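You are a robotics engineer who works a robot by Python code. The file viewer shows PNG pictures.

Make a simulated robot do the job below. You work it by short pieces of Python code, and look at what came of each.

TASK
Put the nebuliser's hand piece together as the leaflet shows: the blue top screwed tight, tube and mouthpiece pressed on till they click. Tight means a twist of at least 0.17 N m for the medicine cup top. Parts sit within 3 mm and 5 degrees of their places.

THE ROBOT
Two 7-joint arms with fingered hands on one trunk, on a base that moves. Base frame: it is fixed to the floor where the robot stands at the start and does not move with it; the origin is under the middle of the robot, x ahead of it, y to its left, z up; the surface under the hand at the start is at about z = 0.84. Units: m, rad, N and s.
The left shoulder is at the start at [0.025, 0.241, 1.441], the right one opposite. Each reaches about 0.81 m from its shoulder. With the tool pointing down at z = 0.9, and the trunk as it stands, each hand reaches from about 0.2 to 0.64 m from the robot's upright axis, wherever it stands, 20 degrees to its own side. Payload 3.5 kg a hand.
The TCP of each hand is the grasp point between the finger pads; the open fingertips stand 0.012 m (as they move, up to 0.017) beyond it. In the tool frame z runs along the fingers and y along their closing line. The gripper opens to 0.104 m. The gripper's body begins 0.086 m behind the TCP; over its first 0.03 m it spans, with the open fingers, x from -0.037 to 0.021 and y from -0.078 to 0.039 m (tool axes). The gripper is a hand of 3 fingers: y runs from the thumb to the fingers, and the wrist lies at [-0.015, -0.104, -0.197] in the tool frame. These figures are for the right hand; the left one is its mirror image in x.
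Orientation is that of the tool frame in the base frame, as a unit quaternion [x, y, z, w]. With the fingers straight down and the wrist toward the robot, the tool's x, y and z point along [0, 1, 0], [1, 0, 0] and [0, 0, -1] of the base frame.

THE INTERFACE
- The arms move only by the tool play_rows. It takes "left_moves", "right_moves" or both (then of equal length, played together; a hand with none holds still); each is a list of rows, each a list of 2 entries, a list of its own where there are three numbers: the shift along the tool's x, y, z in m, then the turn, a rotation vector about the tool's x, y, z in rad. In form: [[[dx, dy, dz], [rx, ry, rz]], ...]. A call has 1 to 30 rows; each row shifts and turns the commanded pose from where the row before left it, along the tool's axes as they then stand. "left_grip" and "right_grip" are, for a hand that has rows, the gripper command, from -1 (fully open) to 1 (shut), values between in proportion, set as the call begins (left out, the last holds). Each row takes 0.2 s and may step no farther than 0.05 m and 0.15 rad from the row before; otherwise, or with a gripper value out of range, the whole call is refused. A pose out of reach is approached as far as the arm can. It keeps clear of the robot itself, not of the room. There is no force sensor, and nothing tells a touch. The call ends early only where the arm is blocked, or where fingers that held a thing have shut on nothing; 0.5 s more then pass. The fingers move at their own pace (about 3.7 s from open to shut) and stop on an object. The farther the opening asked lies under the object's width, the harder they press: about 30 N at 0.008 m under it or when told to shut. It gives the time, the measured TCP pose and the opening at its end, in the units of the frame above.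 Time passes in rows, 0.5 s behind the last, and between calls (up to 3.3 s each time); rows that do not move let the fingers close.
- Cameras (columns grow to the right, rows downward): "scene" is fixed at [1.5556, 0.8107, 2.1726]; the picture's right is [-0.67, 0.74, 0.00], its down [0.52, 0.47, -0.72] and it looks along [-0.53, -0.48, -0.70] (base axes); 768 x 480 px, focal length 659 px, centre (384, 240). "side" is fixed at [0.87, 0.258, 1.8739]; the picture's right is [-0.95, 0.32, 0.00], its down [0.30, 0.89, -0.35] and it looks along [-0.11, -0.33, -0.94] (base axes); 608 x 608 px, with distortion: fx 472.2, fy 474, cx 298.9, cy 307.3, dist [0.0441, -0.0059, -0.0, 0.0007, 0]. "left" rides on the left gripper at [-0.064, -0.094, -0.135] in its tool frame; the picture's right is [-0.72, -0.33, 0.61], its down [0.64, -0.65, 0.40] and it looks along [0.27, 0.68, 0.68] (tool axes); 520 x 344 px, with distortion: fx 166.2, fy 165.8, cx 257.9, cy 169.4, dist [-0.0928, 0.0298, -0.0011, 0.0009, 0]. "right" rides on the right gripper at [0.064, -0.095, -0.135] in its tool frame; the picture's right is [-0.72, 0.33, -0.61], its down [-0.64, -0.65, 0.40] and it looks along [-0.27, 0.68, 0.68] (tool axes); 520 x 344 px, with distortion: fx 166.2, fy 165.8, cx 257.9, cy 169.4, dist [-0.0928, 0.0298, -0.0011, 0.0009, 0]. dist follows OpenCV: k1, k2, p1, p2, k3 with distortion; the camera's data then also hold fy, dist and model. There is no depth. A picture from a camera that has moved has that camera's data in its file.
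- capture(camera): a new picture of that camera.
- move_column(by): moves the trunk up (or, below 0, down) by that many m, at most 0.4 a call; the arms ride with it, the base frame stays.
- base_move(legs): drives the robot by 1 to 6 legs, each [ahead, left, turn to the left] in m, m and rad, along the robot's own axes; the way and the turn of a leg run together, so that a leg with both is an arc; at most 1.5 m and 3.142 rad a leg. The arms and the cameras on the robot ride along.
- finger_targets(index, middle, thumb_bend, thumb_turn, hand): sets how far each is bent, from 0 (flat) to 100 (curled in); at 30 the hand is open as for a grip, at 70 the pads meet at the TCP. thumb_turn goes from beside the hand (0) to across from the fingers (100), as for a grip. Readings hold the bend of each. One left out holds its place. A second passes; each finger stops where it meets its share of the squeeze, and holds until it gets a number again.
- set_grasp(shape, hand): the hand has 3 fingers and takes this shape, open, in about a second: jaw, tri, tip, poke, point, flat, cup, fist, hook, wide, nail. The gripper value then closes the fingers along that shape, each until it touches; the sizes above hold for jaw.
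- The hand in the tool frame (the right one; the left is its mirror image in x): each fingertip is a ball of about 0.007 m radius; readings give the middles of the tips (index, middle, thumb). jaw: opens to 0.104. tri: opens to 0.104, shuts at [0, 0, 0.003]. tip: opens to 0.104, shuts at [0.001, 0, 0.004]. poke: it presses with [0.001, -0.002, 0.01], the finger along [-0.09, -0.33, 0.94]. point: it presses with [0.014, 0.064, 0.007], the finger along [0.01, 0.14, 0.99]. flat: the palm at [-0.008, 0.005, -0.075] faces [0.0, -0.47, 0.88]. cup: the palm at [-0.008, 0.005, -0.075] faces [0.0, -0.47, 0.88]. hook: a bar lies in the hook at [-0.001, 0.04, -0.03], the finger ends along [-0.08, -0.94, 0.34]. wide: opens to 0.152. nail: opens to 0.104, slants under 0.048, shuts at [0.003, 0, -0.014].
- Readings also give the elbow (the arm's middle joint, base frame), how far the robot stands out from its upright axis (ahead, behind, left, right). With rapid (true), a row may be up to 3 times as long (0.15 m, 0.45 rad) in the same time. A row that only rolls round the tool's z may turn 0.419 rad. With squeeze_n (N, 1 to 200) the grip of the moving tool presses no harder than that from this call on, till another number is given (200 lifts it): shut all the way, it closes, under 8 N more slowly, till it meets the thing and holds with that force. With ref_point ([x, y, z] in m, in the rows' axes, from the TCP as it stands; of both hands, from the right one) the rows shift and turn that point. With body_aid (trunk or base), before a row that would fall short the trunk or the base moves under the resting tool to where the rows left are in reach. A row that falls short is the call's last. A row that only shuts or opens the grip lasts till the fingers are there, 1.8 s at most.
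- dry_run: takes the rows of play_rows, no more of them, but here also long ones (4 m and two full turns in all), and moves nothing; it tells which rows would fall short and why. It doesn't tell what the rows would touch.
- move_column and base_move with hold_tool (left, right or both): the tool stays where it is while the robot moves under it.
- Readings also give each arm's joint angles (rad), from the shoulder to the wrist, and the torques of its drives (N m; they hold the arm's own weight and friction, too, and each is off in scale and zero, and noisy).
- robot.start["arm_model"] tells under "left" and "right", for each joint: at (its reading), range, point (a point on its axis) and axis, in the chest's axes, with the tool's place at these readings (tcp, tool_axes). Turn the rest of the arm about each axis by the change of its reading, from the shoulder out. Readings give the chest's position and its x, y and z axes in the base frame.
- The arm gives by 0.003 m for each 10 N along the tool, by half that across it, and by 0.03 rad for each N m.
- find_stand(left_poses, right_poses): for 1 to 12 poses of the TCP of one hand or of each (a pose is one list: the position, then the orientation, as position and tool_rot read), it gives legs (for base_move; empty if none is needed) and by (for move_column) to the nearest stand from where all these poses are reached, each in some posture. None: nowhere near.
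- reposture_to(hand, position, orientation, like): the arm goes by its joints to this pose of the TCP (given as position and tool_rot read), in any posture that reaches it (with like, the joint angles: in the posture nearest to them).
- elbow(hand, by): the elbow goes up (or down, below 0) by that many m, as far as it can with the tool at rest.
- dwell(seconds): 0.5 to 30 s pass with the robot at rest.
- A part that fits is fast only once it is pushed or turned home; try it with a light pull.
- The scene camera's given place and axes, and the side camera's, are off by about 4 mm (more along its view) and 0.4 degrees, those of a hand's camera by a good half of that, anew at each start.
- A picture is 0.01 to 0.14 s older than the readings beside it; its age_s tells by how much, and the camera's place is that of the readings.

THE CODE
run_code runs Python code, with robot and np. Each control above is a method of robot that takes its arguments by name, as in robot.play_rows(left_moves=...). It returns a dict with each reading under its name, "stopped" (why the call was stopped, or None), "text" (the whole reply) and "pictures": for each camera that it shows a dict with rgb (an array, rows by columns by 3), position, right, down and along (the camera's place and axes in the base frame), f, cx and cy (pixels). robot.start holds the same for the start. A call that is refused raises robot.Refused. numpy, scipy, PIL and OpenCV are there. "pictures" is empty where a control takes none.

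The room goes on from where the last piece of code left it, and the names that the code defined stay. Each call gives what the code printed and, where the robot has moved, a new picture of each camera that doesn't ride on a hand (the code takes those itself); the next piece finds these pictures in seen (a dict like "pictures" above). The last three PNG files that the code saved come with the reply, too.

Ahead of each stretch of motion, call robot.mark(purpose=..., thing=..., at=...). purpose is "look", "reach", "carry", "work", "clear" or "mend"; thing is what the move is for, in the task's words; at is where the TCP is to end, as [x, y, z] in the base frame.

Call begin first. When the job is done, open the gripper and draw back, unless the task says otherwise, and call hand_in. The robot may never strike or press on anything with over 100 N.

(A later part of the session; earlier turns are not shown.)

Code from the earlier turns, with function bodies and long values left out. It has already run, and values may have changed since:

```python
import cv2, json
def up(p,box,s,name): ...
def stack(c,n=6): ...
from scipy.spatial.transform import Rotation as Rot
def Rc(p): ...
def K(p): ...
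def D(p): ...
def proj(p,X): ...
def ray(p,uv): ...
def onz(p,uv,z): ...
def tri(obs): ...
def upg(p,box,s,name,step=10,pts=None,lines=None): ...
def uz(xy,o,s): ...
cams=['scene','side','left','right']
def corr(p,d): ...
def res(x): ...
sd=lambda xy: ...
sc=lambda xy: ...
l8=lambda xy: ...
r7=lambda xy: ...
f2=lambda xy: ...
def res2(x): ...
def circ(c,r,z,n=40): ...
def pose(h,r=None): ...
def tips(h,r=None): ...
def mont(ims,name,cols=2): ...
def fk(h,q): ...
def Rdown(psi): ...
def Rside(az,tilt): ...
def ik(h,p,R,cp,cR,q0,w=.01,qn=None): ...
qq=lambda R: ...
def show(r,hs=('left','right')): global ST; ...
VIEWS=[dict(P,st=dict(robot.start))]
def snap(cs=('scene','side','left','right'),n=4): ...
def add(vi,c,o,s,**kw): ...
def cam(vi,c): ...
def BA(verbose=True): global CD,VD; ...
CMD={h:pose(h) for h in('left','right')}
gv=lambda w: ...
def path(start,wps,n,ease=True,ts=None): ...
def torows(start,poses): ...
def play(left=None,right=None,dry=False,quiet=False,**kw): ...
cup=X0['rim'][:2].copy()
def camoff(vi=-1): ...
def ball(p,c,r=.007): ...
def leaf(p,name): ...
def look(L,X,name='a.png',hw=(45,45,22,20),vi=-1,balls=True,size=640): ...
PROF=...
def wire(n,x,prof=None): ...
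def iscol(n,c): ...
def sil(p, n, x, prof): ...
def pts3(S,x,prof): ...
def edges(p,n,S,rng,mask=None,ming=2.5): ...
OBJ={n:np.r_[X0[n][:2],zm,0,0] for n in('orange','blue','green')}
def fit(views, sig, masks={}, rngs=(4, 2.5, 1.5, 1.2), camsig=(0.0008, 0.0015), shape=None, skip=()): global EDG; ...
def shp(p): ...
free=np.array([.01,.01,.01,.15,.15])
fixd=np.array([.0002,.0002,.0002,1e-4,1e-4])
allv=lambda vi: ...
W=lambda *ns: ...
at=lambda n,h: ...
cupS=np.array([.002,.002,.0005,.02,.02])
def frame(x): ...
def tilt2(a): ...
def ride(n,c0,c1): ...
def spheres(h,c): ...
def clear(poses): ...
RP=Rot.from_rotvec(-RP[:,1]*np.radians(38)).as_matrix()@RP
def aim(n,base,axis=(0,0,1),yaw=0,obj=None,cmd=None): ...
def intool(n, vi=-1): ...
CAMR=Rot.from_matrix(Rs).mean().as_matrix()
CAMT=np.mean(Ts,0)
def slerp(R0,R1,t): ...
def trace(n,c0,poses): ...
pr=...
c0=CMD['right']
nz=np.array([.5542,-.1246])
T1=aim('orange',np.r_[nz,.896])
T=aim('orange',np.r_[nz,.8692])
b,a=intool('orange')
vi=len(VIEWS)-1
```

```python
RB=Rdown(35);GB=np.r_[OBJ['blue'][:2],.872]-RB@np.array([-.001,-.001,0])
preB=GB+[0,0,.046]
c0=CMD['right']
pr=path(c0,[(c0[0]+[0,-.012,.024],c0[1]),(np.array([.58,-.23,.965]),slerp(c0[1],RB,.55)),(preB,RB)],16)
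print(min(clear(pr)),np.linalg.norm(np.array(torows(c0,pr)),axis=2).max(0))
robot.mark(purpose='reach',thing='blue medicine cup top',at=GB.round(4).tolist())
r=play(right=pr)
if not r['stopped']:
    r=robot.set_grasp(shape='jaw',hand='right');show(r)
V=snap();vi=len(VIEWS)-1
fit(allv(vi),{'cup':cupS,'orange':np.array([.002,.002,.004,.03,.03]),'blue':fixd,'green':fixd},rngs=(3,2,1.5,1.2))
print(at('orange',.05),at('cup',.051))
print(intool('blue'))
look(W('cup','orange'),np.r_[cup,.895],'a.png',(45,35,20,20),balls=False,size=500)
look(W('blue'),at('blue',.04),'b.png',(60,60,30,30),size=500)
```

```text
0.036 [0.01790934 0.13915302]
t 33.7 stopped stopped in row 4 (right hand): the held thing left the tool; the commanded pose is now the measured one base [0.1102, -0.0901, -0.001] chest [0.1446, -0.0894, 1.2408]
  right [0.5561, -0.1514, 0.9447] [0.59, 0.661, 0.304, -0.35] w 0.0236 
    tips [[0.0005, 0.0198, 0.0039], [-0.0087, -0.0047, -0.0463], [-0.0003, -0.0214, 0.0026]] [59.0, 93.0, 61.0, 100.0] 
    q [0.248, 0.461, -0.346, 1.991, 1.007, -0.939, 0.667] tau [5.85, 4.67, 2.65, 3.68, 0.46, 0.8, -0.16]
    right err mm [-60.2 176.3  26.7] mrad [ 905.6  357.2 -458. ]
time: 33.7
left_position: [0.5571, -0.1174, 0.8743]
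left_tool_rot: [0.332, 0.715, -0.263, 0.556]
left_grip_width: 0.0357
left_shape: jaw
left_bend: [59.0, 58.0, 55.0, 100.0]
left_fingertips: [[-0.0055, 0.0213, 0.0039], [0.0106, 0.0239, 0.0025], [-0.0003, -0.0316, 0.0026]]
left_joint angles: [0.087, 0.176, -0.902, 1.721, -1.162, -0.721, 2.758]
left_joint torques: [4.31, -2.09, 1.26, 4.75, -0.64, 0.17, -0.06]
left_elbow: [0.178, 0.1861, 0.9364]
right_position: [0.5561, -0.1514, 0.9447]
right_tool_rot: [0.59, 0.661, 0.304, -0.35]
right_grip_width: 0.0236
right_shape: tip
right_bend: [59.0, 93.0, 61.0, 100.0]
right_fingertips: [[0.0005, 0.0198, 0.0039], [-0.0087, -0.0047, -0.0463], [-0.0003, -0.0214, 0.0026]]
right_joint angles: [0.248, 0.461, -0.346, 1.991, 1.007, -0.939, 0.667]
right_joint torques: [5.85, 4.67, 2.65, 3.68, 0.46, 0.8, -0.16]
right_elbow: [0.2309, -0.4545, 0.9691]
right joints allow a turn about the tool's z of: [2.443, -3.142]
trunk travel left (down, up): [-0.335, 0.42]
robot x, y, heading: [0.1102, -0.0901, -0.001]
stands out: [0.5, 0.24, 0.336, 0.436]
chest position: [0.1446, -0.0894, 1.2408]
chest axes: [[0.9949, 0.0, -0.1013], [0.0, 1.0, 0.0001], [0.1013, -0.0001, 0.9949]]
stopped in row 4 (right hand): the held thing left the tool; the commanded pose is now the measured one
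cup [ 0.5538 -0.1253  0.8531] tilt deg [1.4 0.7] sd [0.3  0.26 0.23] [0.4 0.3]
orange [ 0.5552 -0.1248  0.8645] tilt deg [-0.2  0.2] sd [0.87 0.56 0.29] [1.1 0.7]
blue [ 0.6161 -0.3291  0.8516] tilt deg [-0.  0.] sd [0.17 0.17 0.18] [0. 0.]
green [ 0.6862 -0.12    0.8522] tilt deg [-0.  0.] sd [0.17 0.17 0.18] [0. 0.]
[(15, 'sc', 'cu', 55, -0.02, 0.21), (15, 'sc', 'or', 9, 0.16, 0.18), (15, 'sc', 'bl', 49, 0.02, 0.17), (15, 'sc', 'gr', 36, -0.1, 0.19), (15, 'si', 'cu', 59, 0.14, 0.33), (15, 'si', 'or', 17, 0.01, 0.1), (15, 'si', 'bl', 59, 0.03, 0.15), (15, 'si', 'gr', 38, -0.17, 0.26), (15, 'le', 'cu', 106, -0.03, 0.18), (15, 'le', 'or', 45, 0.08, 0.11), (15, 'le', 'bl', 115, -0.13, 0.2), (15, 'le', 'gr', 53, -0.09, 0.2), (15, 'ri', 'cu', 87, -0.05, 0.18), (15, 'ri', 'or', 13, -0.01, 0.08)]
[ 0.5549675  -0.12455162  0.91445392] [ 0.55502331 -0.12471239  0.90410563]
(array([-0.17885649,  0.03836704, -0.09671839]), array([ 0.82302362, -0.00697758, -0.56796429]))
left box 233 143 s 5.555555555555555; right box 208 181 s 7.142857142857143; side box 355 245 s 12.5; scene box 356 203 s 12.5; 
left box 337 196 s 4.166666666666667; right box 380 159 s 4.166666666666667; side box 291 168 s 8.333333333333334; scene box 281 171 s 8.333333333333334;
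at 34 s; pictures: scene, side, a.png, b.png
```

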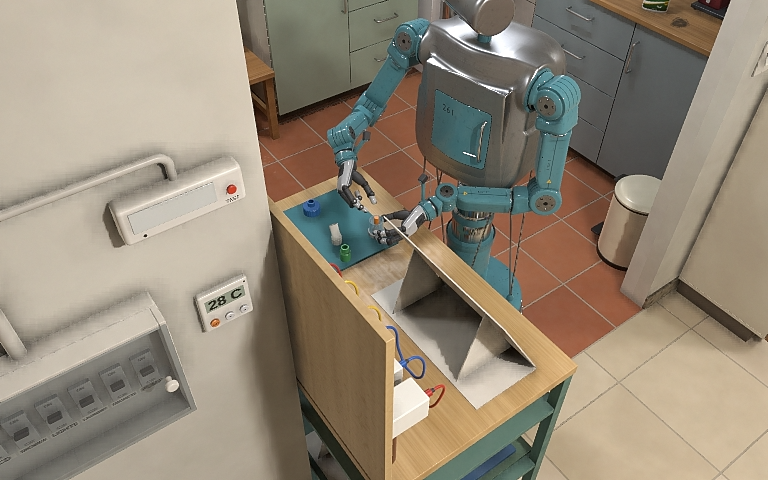

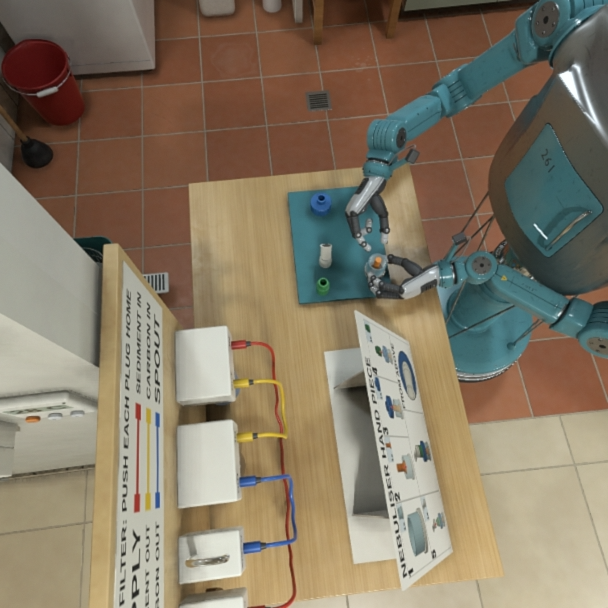

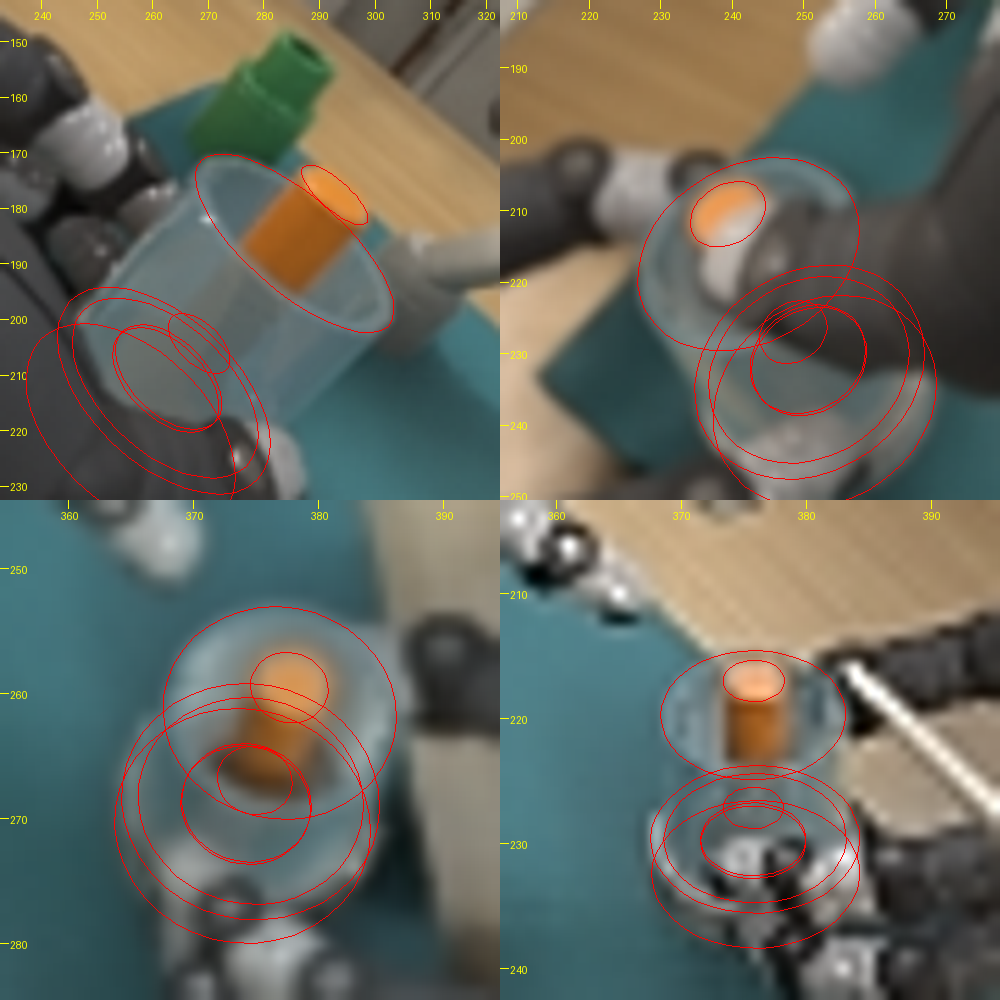

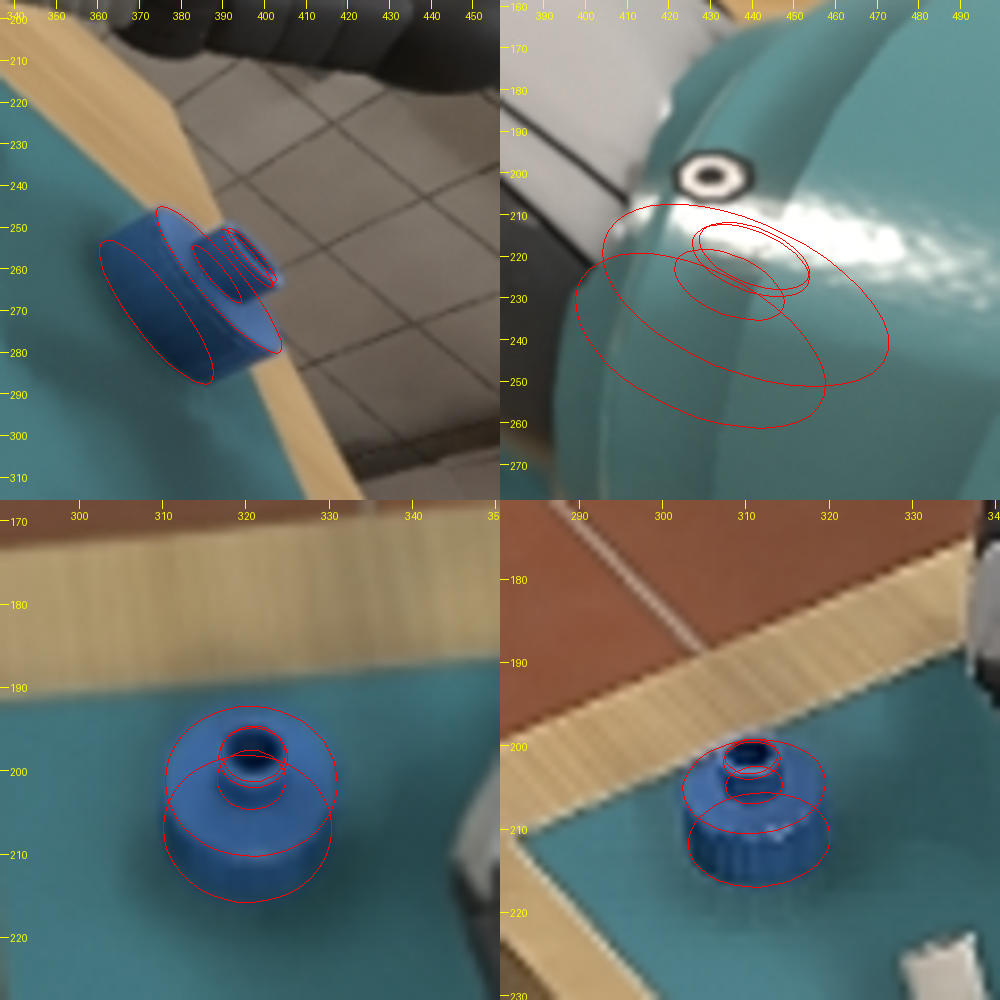

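```python
_play=play
def play(left=None,right=None,dry=False,**kw):
    r=_play(left,right,dry,**kw)
    if not dry and r['stopped']:
        for h,ps in(('left',left),('right',right)):
            if ps is not None: CMD[h]=pose(h,r)
    return r
def truetool(vi=-1):
    p=cam(vi,'right');R=Rc(p).T@CAMR;return p['position']-R@CAMT,R
print(truetool()[0],pose('right')[0])
CMD['right']=pose('right')
PROF['blue']=[(.0252,0),(.0252,.0255),(.0105,.026),(.0105,.039),(.0098,.0412)]
PROF['green']=[(.0143,0),(.0143,.0297),(.0106,.0302),(.0106,.043),(.0099,.045)]
r=robot.set_grasp(shape='jaw',hand='right');show(r,['right'])
c0=CMD['right']
pr=path(c0,[(np.array([.58,-.235,.955]),slerp(c0[1],RB,.55)),(GB+[0,0,.04],RB),(GB,RB)],18)
print(min(clear(pr)),np.linalg.norm(np.array(torows(c0,pr)),axis=2).max(0))
r=play(right=pr,right_grip=gv(.068))
V=snap();vi=len(VIEWS)-1
fit(allv(vi),{'cup':cupS,'orange':np.array([.002,.002,.004,.03,.03]),'blue':fixd,'green':fixd},rngs=(3,2,1.5,1.2))
print(at('orange',.05),at('cup',.051))
print(intool('blue'),truetool()[0])
look(W('blue'),at('blue',.025),'b.png',(60,60,30,30))
```

```text
[ 0.55671045 -0.15378581  0.94416928] [ 0.5561 -0.1514  0.9447]
t 34.6 stopped None base [0.1102, -0.0901, -0.001] chest [0.1446, -0.0893, 1.2408]
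  right [0.5561, -0.1513, 0.9448] [0.589, 0.661, 0.305, -0.351] w 0.0914 
    tips [[0.0042, 0.0553, 0.0041], [-0.0107, 0.0502, 0.0051], [0.0002, -0.0582, 0.0019]] [33.0, 37.0, 35.0, 98.0] 
    q [0.25, 0.461, -0.346, 1.99, 1.009, -0.939, 0.665] tau [5.47, 3.49, 2.49, 3.56, 0.36, 0.94, -0.11]
0.064 [0.02154407 0.1023523 ]
t 38.9 stopped None base [0.1102, -0.0901, -0.001] chest [0.1446, -0.0893, 1.2408]
  right [0.615, -0.3284, 0.8706] [0.462, 0.887, 0.002, 0.001] w 0.0681 
    tips [[0.005, 0.0409, 0.0042], [-0.0113, 0.0418, 0.004], [-0.0002, -0.0413, 0.0029]] [44.0, 44.0, 44.0, 99.0] 
    q [0.56, 0.754, -0.569, 1.749, 0.918, -1.082, -0.077] tau [6.91, 7.31, 3.79, 2.37, 0.04, 0.79, -0.02]
    right err mm [-1.3 -0.7 -1.4] mrad [ 2.6 -3.6 -0.5]
cup [ 0.5544 -0.1247  0.8531] tilt deg [-0.3  0.2] sd [0.23 0.25 0.2 ] [0.3 0.3]
orange [ 0.5545 -0.1246  0.8649] tilt deg [-0.1  0.1] sd [0.57 0.56 0.29] [0.8 0.7]
blue [ 0.6161 -0.3291  0.8518] tilt deg [-0.  0.] sd [0.17 0.16 0.17] [0. 0.]
green [ 0.6861 -0.12    0.852 ] tilt deg [-0.  0.] sd [0.17 0.16 0.17] [0. 0.]
[(16, 'sc', 'cu', 55, -0.06, 0.24), (16, 'sc', 'or', 11, 0.04, 0.05), (16, 'sc', 'bl', 21, 0.03, 0.08), (16, 'sc', 'gr', 38, -0.01, 0.14), (16, 'si', 'cu', 57, 0.11, 0.29), (16, 'si', 'or', 19, 0.04, 0.16), (16, 'si', 'bl', 31, -0.07, 0.14), (16, 'si', 'gr', 34, -0.15, 0.28), (16, 'le', 'cu', 107, 0.03, 0.22), (16, 'le', 'or', 45, 0.08, 0.14), (16, 'le', 'bl', 116, -0.05, 0.19), (16, 'le', 'gr', 58, 0.09, 0.14), (16, 'ri', 'cu', 128, -0.07, 0.16), (16, 'ri', 'or', 20, 0.02, 0.09), (16, 'ri', 'bl', 83, -0.01, 0.19), (16, 'ri', 'gr', 73, 0.05, 0.18)]
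[ 0.5543358  -0.12444796  0.91486501] [ 0.5541913  -0.12451263  0.90413679]
(array([-0.00116027, -0.00081965,  0.01937409]), array([-3.01664065e-04,  3.34130381e-03, -9.99994372e-01])) [ 0.61605812 -0.32769336  0.87121645]
left box 328 201 s 5.333333333333333; right box 198 139 s 5.333333333333333; side box 291 171 s 10.666666666666666; scene box 281 175 s 10.666666666666666;
at 39 s; pictures: scene, side, b.png
```

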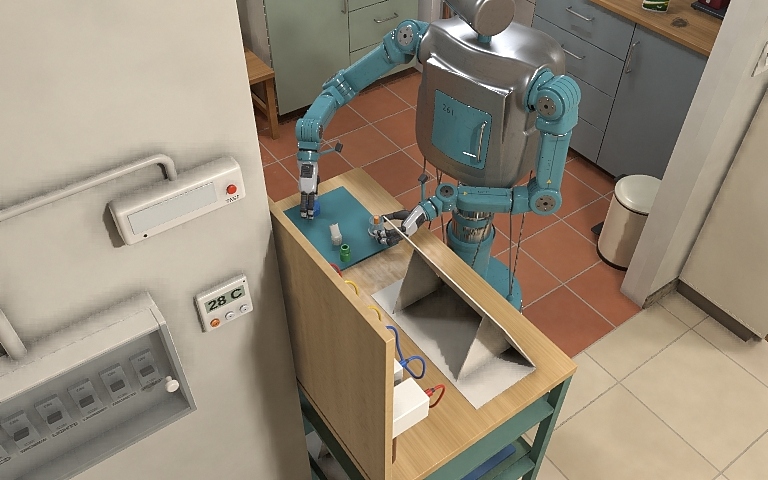

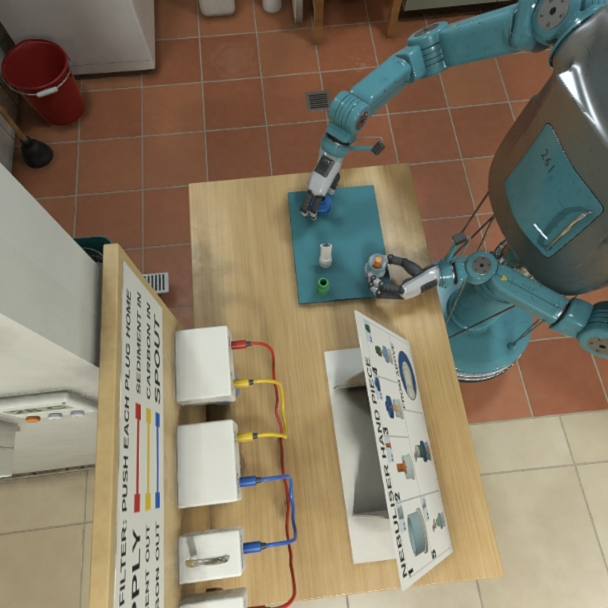

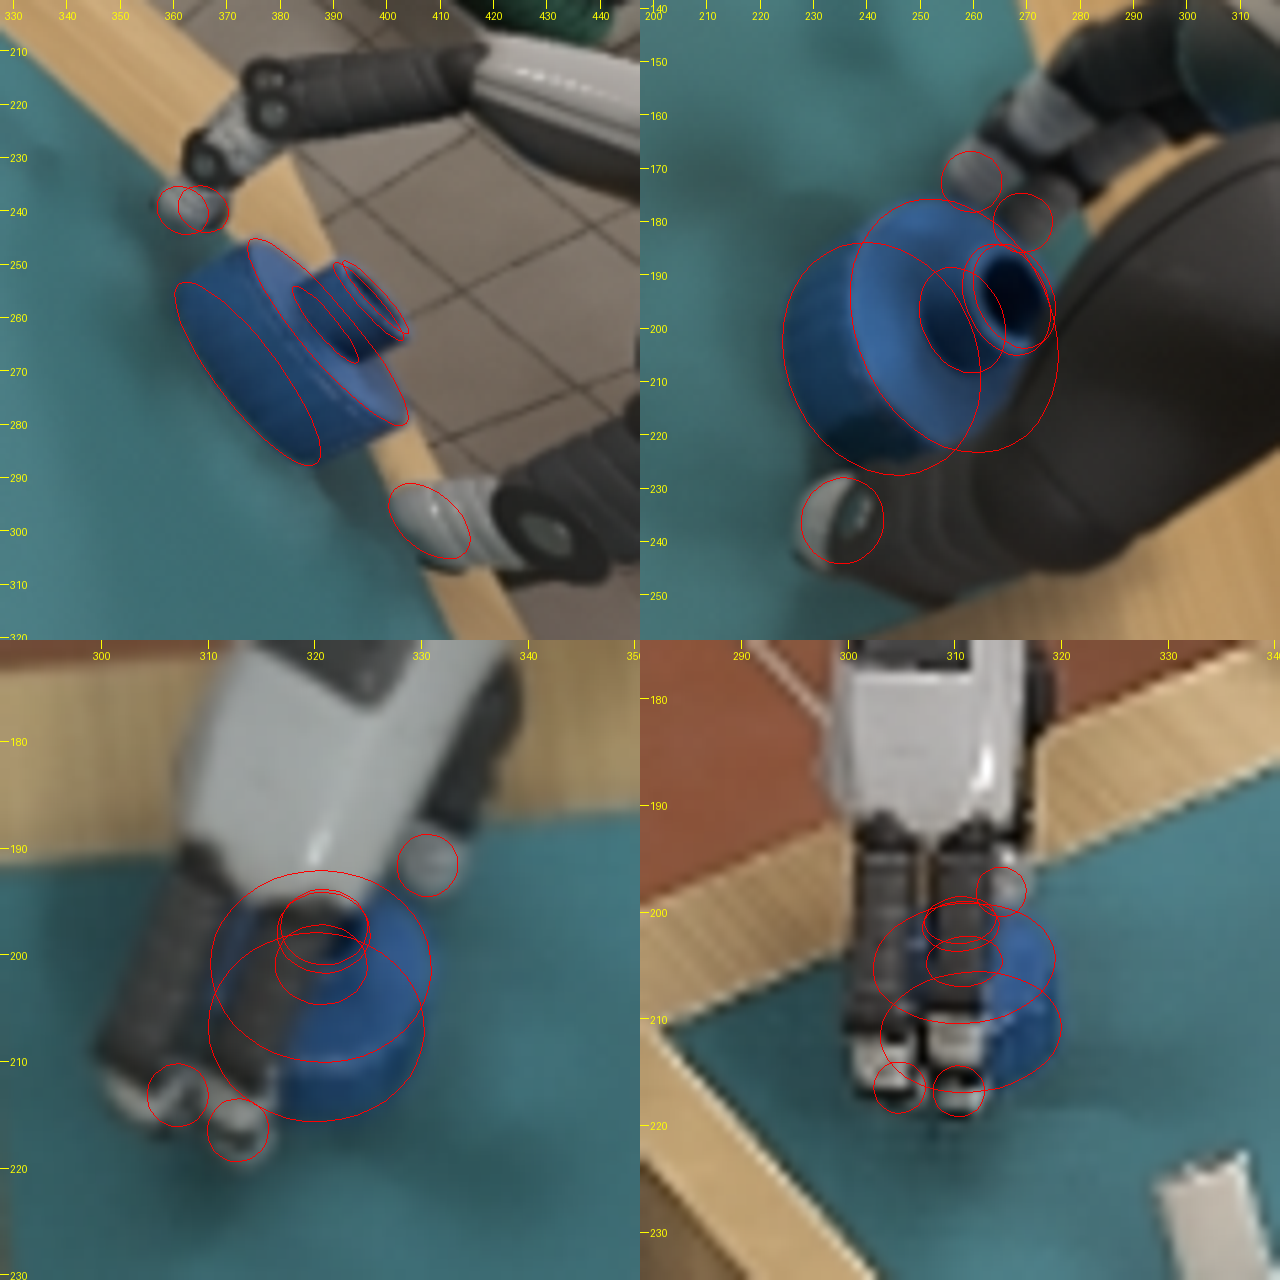

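```python
c0=CMD['right']
r=play(left=[CMD['left']],right=[c0],left_grip=1,right_grip=1,squeeze_n=15)
V=snap();vi=len(VIEWS)-1
orS=np.array([.002,.002,.001,.03,.03])
fit(allv(vi),{'cup':cupS,'orange':orS,'blue':free,'green':fixd},rngs=(4,2.5,1.5,1.2))
print(at('orange',.05),at('cup',.051))
print(intool('blue'),truetool()[0])
look(W('cup','orange'),np.r_[cup,.885],'a.png',(45,35,20,20),size=500)
look(W('blue'),at('blue',.025),'b.png',(50,50,25,25),size=500)
```

```text
t 40.7 stopped None base [0.1102, -0.0901, -0.001] chest [0.1446, -0.0893, 1.2408]
  left [0.5571, -0.1172, 0.8744] [0.332, 0.715, -0.263, 0.556] w 0.0337 
    tips [[-0.0042, 0.0207, 0.0045], [0.0104, 0.0224, 0.0036], [0.0002, -0.0302, 0.0025]] [59.0, 58.0, 54.0, 100.0] 
    q [0.087, 0.176, -0.902, 1.721, -1.162, -0.723, 2.758] tau [3.88, -2.23, 1.04, 4.55, -0.55, 0.21, -0.04]
  right [0.615, -0.3282, 0.8709] [0.462, 0.887, 0.002, 0.001] w 0.0414 
    tips [[0.0062, 0.0281, 0.0036], [-0.0121, 0.0277, 0.0041], [0.0, -0.0308, 0.0035]] [54.0, 54.0, 54.0, 100.0] 
    q [0.56, 0.754, -0.569, 1.751, 0.918, -1.082, -0.075] tau [7.12, 8.03, 3.96, 2.63, 0.13, 0.68, -0.05]
    left err mm [-1.3  2.3 -1.8] mrad [-3.4  6.1 -2.2]
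    right err mm [-1.3 -0.5 -1.1] mrad [ 2.6 -3.6 -0.5]
cup [ 0.5546 -0.1247  0.8534] tilt deg [0.1 0.3] sd [0.27 0.28 0.23] [0.3 0.3]
orange [ 0.5543 -0.1245  0.8652] tilt deg [0.6 0.2] sd [0.59 0.58 0.3 ] [0.8 0.8]
blue [ 0.6154 -0.3302  0.8523] tilt deg [0.4 0.6] sd [0.33 0.31 0.34] [0.5 0.4]
green [ 0.6861 -0.12    0.852 ] tilt deg [-0.  0.] sd [0.18 0.18 0.18] [0. 0.]
[(17, 'sc', 'cu', 55, -0.09, 0.27), (17, 'sc', 'or', 8, -0.02, 0.09), (17, 'sc', 'bl', 21, 0.05, 0.14), (17, 'sc', 'gr', 38, -0.05, 0.17), (17, 'si', 'cu', 57, -0.02, 0.34), (17, 'si', 'or', 18, 0.08, 0.14), (17, 'si', 'bl', 33, 0.06, 0.18), (17, 'si', 'gr', 36, -0.22, 0.33), (17, 'le', 'cu', 111, -0.02, 0.18), (17, 'le', 'or', 45, 0.08, 0.13), (17, 'le', 'bl', 109, 0.04, 0.17), (17, 'le', 'gr', 55, 0.03, 0.18), (17, 'ri', 'cu', 136, -0.07, 0.14), (17, 'ri', 'or', 19, -0.09, 0.1), (17, 'ri', 'bl', 72, -0.02, 0.28), (17, 'ri', 'gr', 75, 0.1, 0.17)]
[ 0.55482719 -0.12427556  0.91519619] [ 0.55475052 -0.12445666  0.90442875]
(array([-0.00173809, -0.00232098,  0.01941944]), array([ 0.0038273 ,  0.0147718 , -0.99988357])) [ 0.61623791 -0.32745709  0.87171158]
left box 227 150 s 5.555555555555555; right box 109 -10 s 7.142857142857143; side box 355 247 s 12.5; scene box 356 206 s 12.5; 
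left box 338 212 s 5.0; right box 208 150 s 5.0; side box 296 176 s 10.0; scene box 286 180 s 10.0;
at 41 s; pictures: scene, side, a.png, b.png
```

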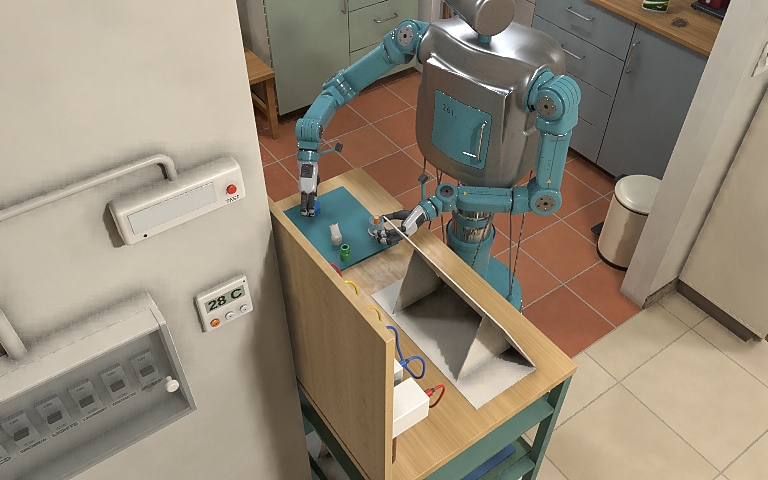

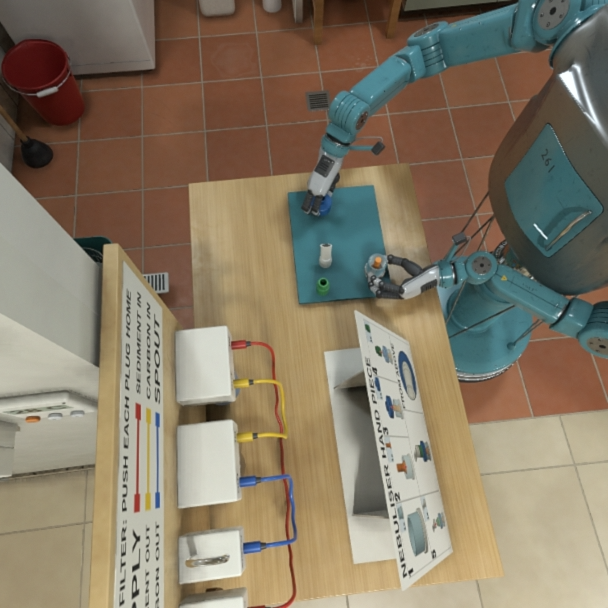

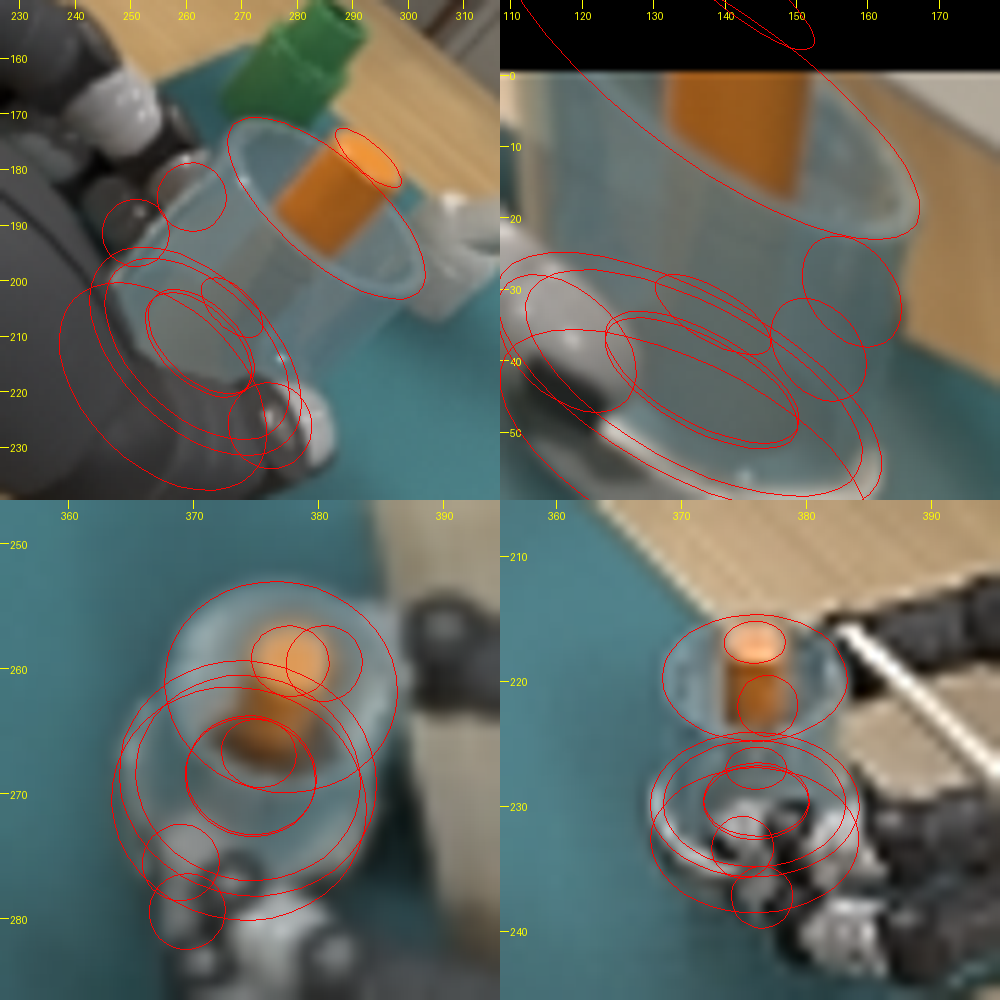

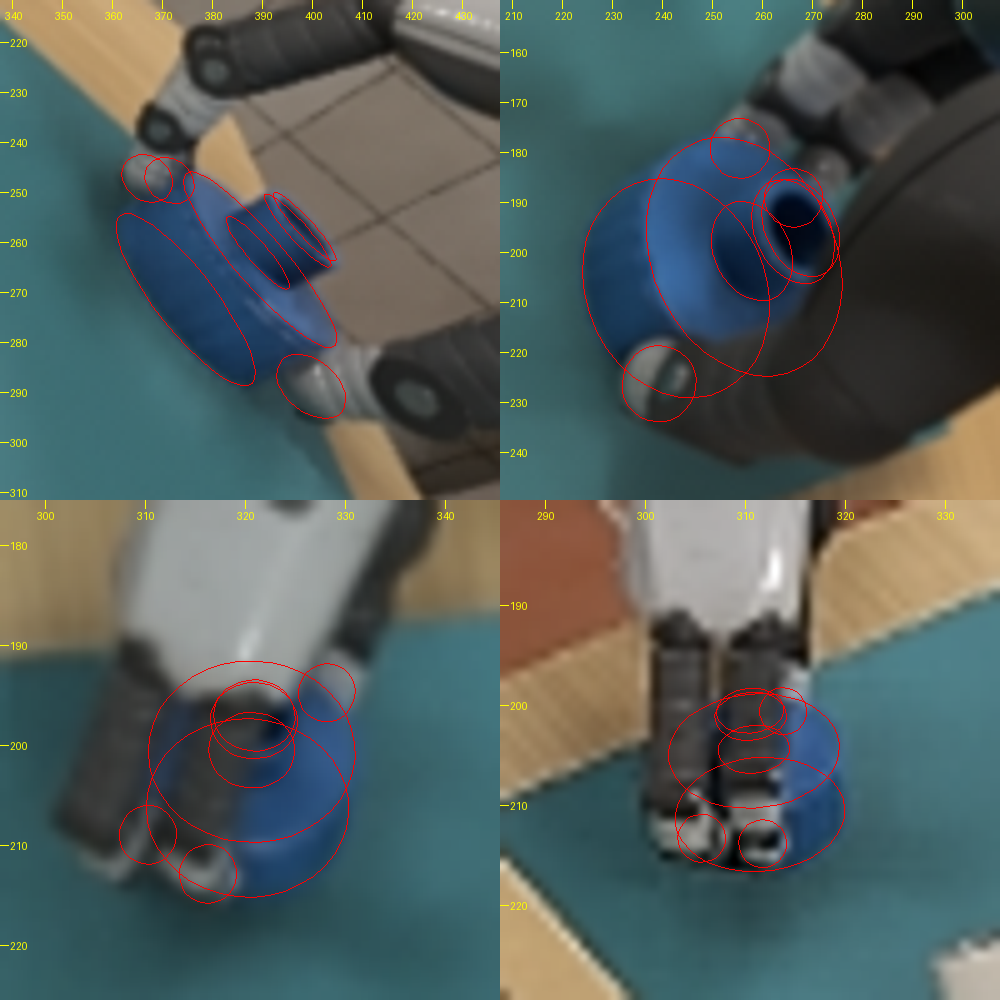

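```python
c0=CMD['right'];cz=np.array([.5546,-.1246])
T=aim('blue',np.r_[cz,.921],yaw=100)
pr=path(c0,[(c0[0]+[-.002,.006,.04],slerp(c0[1],T[1],.1)),(np.array([.568,-.18,T[0][2]+.007]),slerp(c0[1],T[1],.8)),T],20,ts=np.array([0,.2,.78,1]))
print(trace('blue',c0,pr),min(clear(pr)),np.linalg.norm(np.array(torows(c0,pr)),axis=2).max(0))
def turn(c,centre,deg,n,dz=0,ease=True):
    u=np.arange(1,n+1)/n
    if ease:
        v=np.minimum(1,np.minimum(np.arange(1,n+1),np.arange(n,0,-1))/2.5);u=np.cumsum(v)/v.sum()
    o=np.r_[centre[:2],0];out=[]
    for t in u:
        dR=Rot.from_rotvec([0,0,np.radians(deg)*t]).as_matrix();out.append((o+dR@(c[0]-o)+[0,0,dz*t],dR@c[1]))
    return out
T2=(T[0]-[0,0,.025],T[1]);st=turn(T2,cz,-165,8,ease=False)
print(clear(st))
play(right=pr+[T2]+st,dry=True);
```

```text
[[0.629, -0.309, 0.857], [0.629, -0.308, 0.865], [0.628, -0.307, 0.874], [0.627, -0.305, 0.883], [0.625, -0.302, 0.891], [0.626, -0.299, 0.897], [0.621, -0.29, 0.902], [0.614, -0.276, 0.908], [0.609, -0.26, 0.913], [0.6, -0.24, 0.918], [0.593, -0.22, 0.922], [0.583, -0.199, 0.925], [0.578, -0.18, 0.927], [0.57, -0.163, 0.928], [0.563, -0.149, 0.928], [0.561, -0.135, 0.927], [0.556, -0.124, 0.925], [0.552, -0.114, 0.924], [0.549, -0.106, 0.922], [0.53, -0.13, 0.921]] 0.05 [0.02146542 0.16177131]
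[np.float64(0.028), np.float64(0.033), np.float64(0.032), np.float64(0.033), np.float64(0.03), np.float64(0.028), np.float64(0.025), np.float64(0.027)]
right_moves max step [0.025 0.36 ]
every row is in reach
right fingertips at the last pose, as now bent (base frame): [[0.585, -0.134, 0.912], [0.575, -0.149, 0.911], [0.531, -0.11, 0.912]]
at 41 s; pictures: scene, side
```

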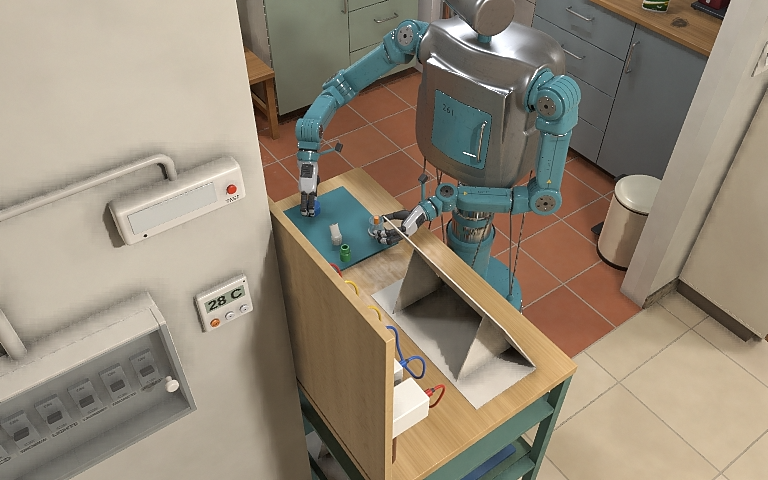

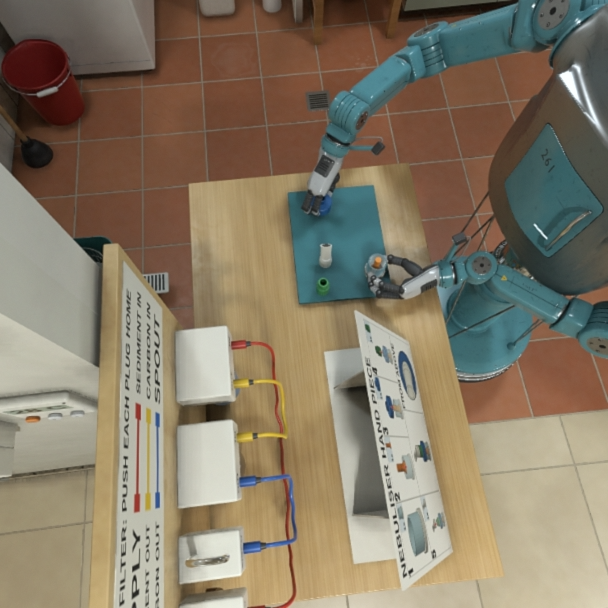

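```python
pr=path(c0,[(c0[0]+[-.002,.006,.04],slerp(c0[1],T[1],.14)),(np.array([.568,-.18,T[0][2]+.007]),slerp(c0[1],T[1],.78)),T],20,ts=np.array([0,.2,.78,1]))
print(np.linalg.norm(np.array(torows(c0,pr)),axis=2).max(0))
robot.mark(purpose='carry',thing='blue medicine cup top',at=[float(T[0][0]),float(T[0][1]),.918])
r=play(right=pr);ride('blue',c0,CMD['right'])
V=snap();vi=len(VIEWS)-1
fit(allv(vi),{'cup':cupS*.3,'orange':orS*.3,'blue':free,'green':fixd},rngs=(4,2.5,1.5,1.2))
print(at('orange',.05),at('cup',.051))
print(intool('blue'),truetool()[0])
look(W('cup','blue'),np.r_[cup,.915],'a.png',(55,45,22,22),balls=False)
```

```text
[0.02146542 0.13811653]
t 45.2 stopped None base [0.1102, -0.0901, -0.001] chest [0.1447, -0.0894, 1.2405]
  right [0.5521, -0.1251, 0.9406] [-0.383, 0.924, 0.005, -0.006] w 0.0418 
    tips [[0.0052, 0.027, 0.0049], [-0.0121, 0.0277, 0.0041], [0.0, -0.0308, 0.0035]] [54.0, 55.0, 55.0, 100.0] 
    q [1.121, 0.211, -0.963, 1.244, 1.566, -1.744, -1.435] tau [9.93, -1.21, 3.67, 2.27, 0.62, 0.09, 0.0]
    right err mm [-0.1 -0.9 -0.1] mrad [-0.2  3.5  0.5]
cup [ 0.5544 -0.1249  0.8534] tilt deg [0.2 0.5] sd [0.26 0.24 0.14] [0.3 0.2]
orange [ 0.5543 -0.1246  0.8652] tilt deg [0.6 0. ] sd [0.53 0.35 0.3 ] [0.5 0.5]
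blue [ 0.5534 -0.1259  0.9214] tilt deg [ 0.3 -0.1] sd [0.29 0.24 0.19] [0.3 0.3]
green [ 0.6861 -0.12    0.852 ] tilt deg [-0.  0.] sd [0.18 0.18 0.18] [0. 0.]
[(18, 'sc', 'cu', 54, -0.05, 0.24), (18, 'sc', 'or', 2, -0.01, 0.03), (18, 'sc', 'bl', 51, 0.05, 0.16), (18, 'sc', 'gr', 40, -0.1, 0.17), (18, 'si', 'cu', 42, -0.1, 0.25), (18, 'si', 'bl', 53, 0.12, 0.25), (18, 'si', 'gr', 37, -0.27, 0.31), (18, 'le', 'cu', 100, -0.08, 0.29), (18, 'le', 'or', 21, 0.03, 0.11), (18, 'le', 'bl', 112, 0.01, 0.13), (18, 'le', 'gr', 14, 0.16, 0.21), (18, 'ri', 'cu', 72, -0.15, 0.35), (18, 'ri', 'bl', 73, 0.03, 0.21), (18, 'ri', 'gr', 61, -0.15, 0.17)]
[ 0.55483371 -0.12456388  0.91519619] [ 0.5545959  -0.12446852  0.90441068]
(array([-0.00123448, -0.00326347,  0.01795059]), array([ 0.00184691,  0.0085453 , -0.99996178])) [ 0.55050049 -0.12456284  0.93935141]
left box 235 120 s 5.818181818181818; right box 200 166 s 7.111111111111111; side box 355 239 s 14.545454545454545; scene box 354 196 s 14.545454545454545;
at 45 s; pictures: scene, side, a.png
```

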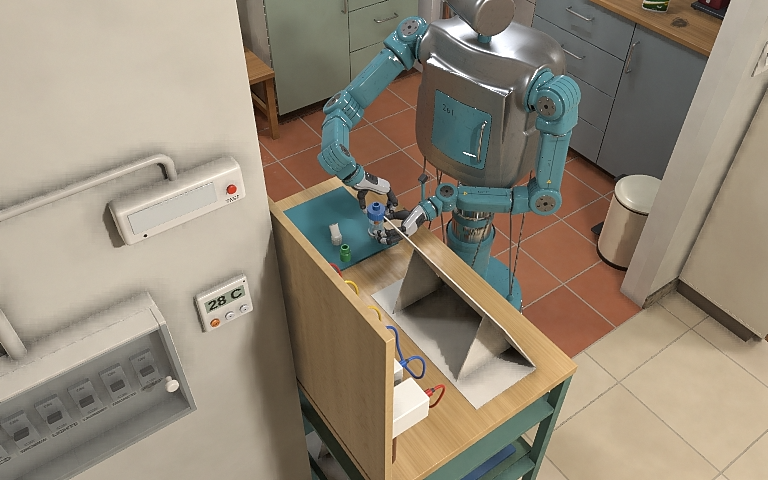

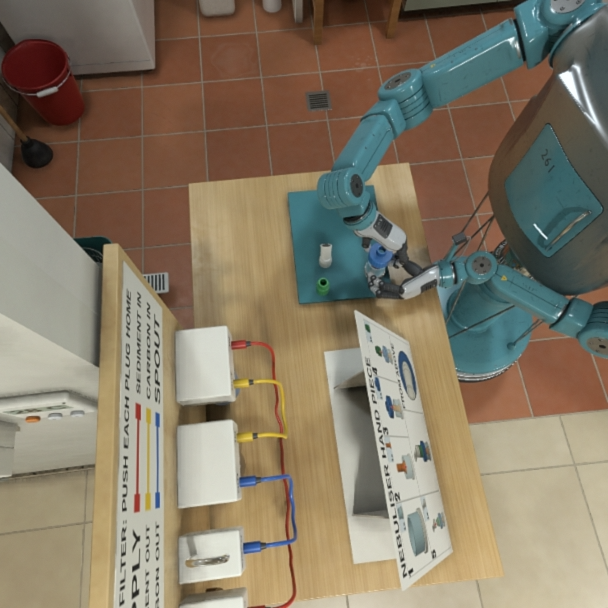

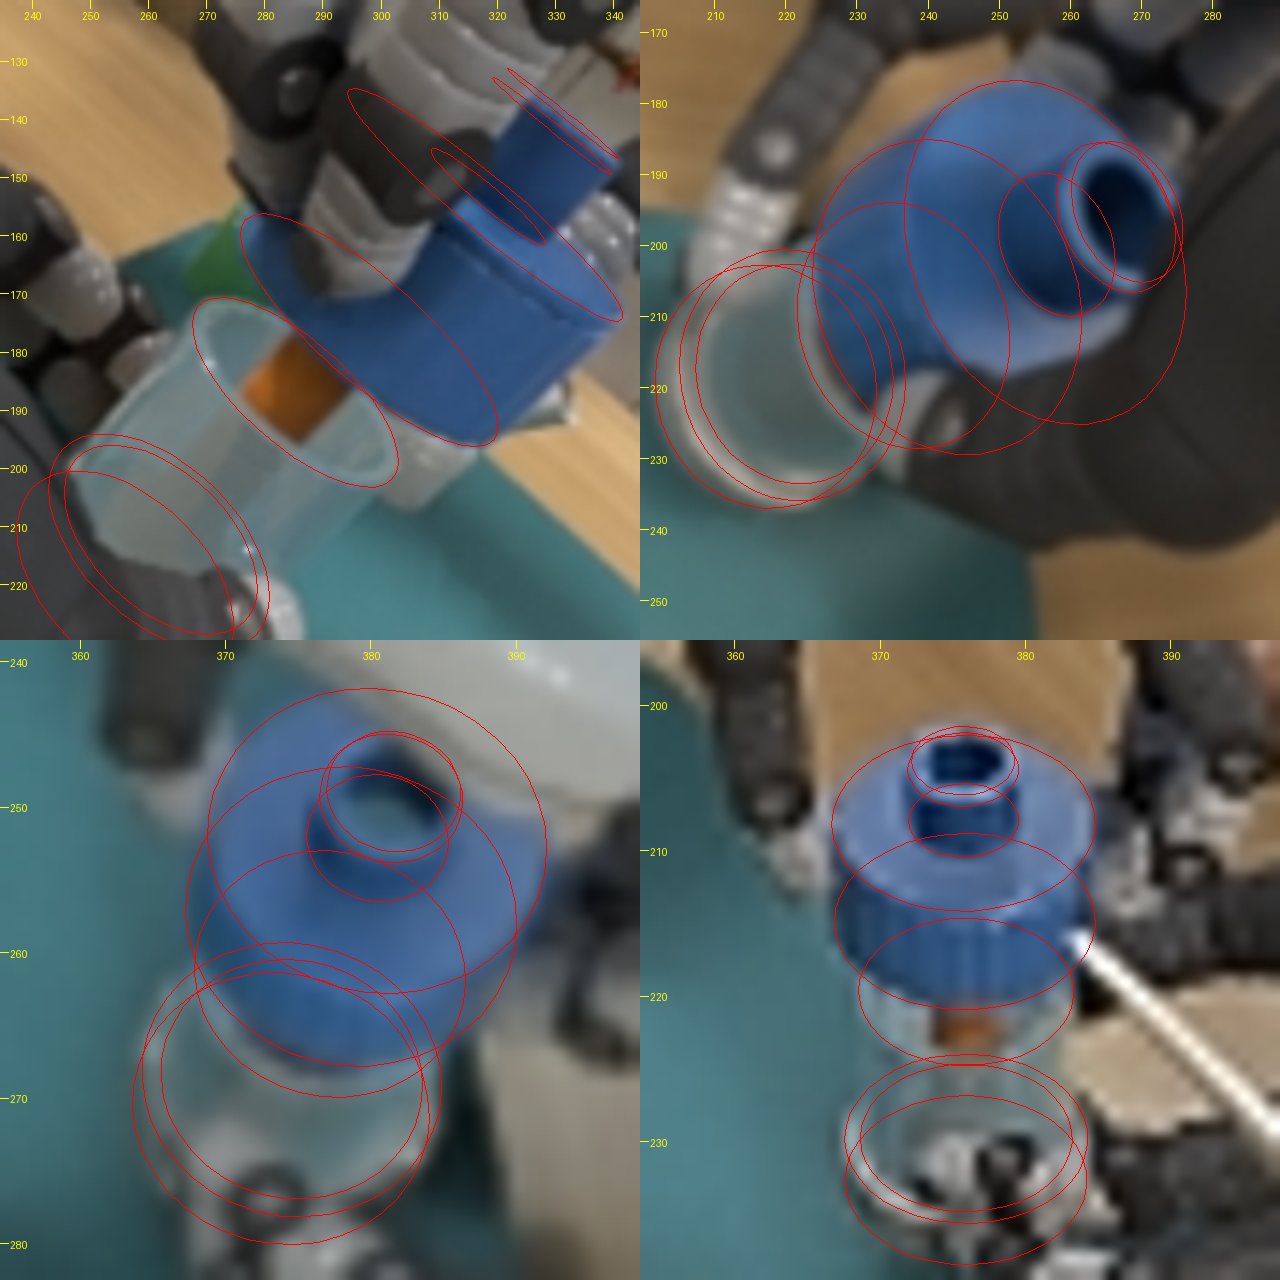

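```python
c0=CMD['right'];cz=np.array([.5546,-.1246])
T1=aim('blue',np.r_[cz,.911]);T=aim('blue',np.r_[cz,.898])
r=play(right=path(c0,[T1,T],8));ride('blue',c0,CMD['right'])
V=snap();vi=len(VIEWS)-1
def notin(c,n,m=1.5):
    p=cam(-1,c);h=cv2.convexHull(proj(p,np.concatenate(wire(n,OBJ[n]))).astype(np.float32))
    return lambda u,v:cv2.pointPolygonTest(h,(float(u),float(v)),True)<-m
def fitb(sb=free):
    vi=len(VIEWS)-1
    fit(allv(vi),{'cup':cupS*.5,'blue':sb,'green':fixd},rngs=(4,2.5,1.5,1.2),masks={(c,n):notin(c,'blue') for c in cams for n in('cup','green')})
    print('rim',at('cup',.051).round(4),'in tool',[x.round(4) for x in intool('blue')],truetool()[0].round(4))
    look(W('cup','blue'),np.r_[cup,.90],'a.png',(50,40,22,22),balls=False)
fitb()
```

```text
t 47.2 stopped None base [0.1101, -0.0901, -0.001] chest [0.1444, -0.0893, 1.2405]
  right [0.5538, -0.1219, 0.9183] [-0.384, 0.924, 0.003, 0.001] w 0.0425 
    tips [[0.0052, 0.027, 0.0049], [-0.0111, 0.0271, 0.0046], [0.0, -0.0308, 0.0035]] [55.0, 55.0, 55.0, 100.0] 
    q [1.126, 0.225, -1.044, 1.218, 1.588, -1.665, -1.478] tau [8.51, -0.54, 2.88, 1.96, 0.45, 0.45, -0.06]
    right err mm [0.6 1.  0.9] mrad [ 3.9 -5.   2.3]
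cup [ 0.5544 -0.1249  0.8532] tilt deg [0.  0.6] sd [0.29 0.29 0.22] [0.5 0.4]
blue [ 0.5543 -0.1247  0.9007] tilt deg [ 0.4 -0.4] sd [0.31 0.28 0.26] [0.4 0.3]
green [ 0.6861 -0.1199  0.8521] tilt deg [-0.  0.] sd [0.18 0.18 0.19] [0. 0.]
[(19, 'sc', 'cu', 27, -0.07, 0.17), (19, 'sc', 'bl', 49, 0.05, 0.14), (19, 'sc', 'gr', 40, -0.07, 0.18), (19, 'si', 'cu', 23, -0.03, 0.22), (19, 'si', 'bl', 50, -0.02, 0.19), (19, 'si', 'gr', 36, -0.09, 0.34), (19, 'le', 'cu', 46, -0.18, 0.37), (19, 'le', 'bl', 106, -0.0, 0.15), (19, 'ri', 'cu', 40, -0.08, 0.16), (19, 'ri', 'bl', 76, -0.0, 0.2), (19, 'ri', 'gr', 73, -0.05, 0.25)]
rim [ 0.5544 -0.1243  0.9042] in tool [array([-0.001 , -0.0033,  0.0176]), array([-0.0036, -0.0053, -1.    ])] [ 0.5512 -0.1232  0.9183]
left box 231 135 s 6.4; right box 207 170 s 8.0; side box 354 242 s 14.545454545454545; scene box 354 200 s 14.545454545454545;
at 47 s; pictures: scene, side, a.png
```

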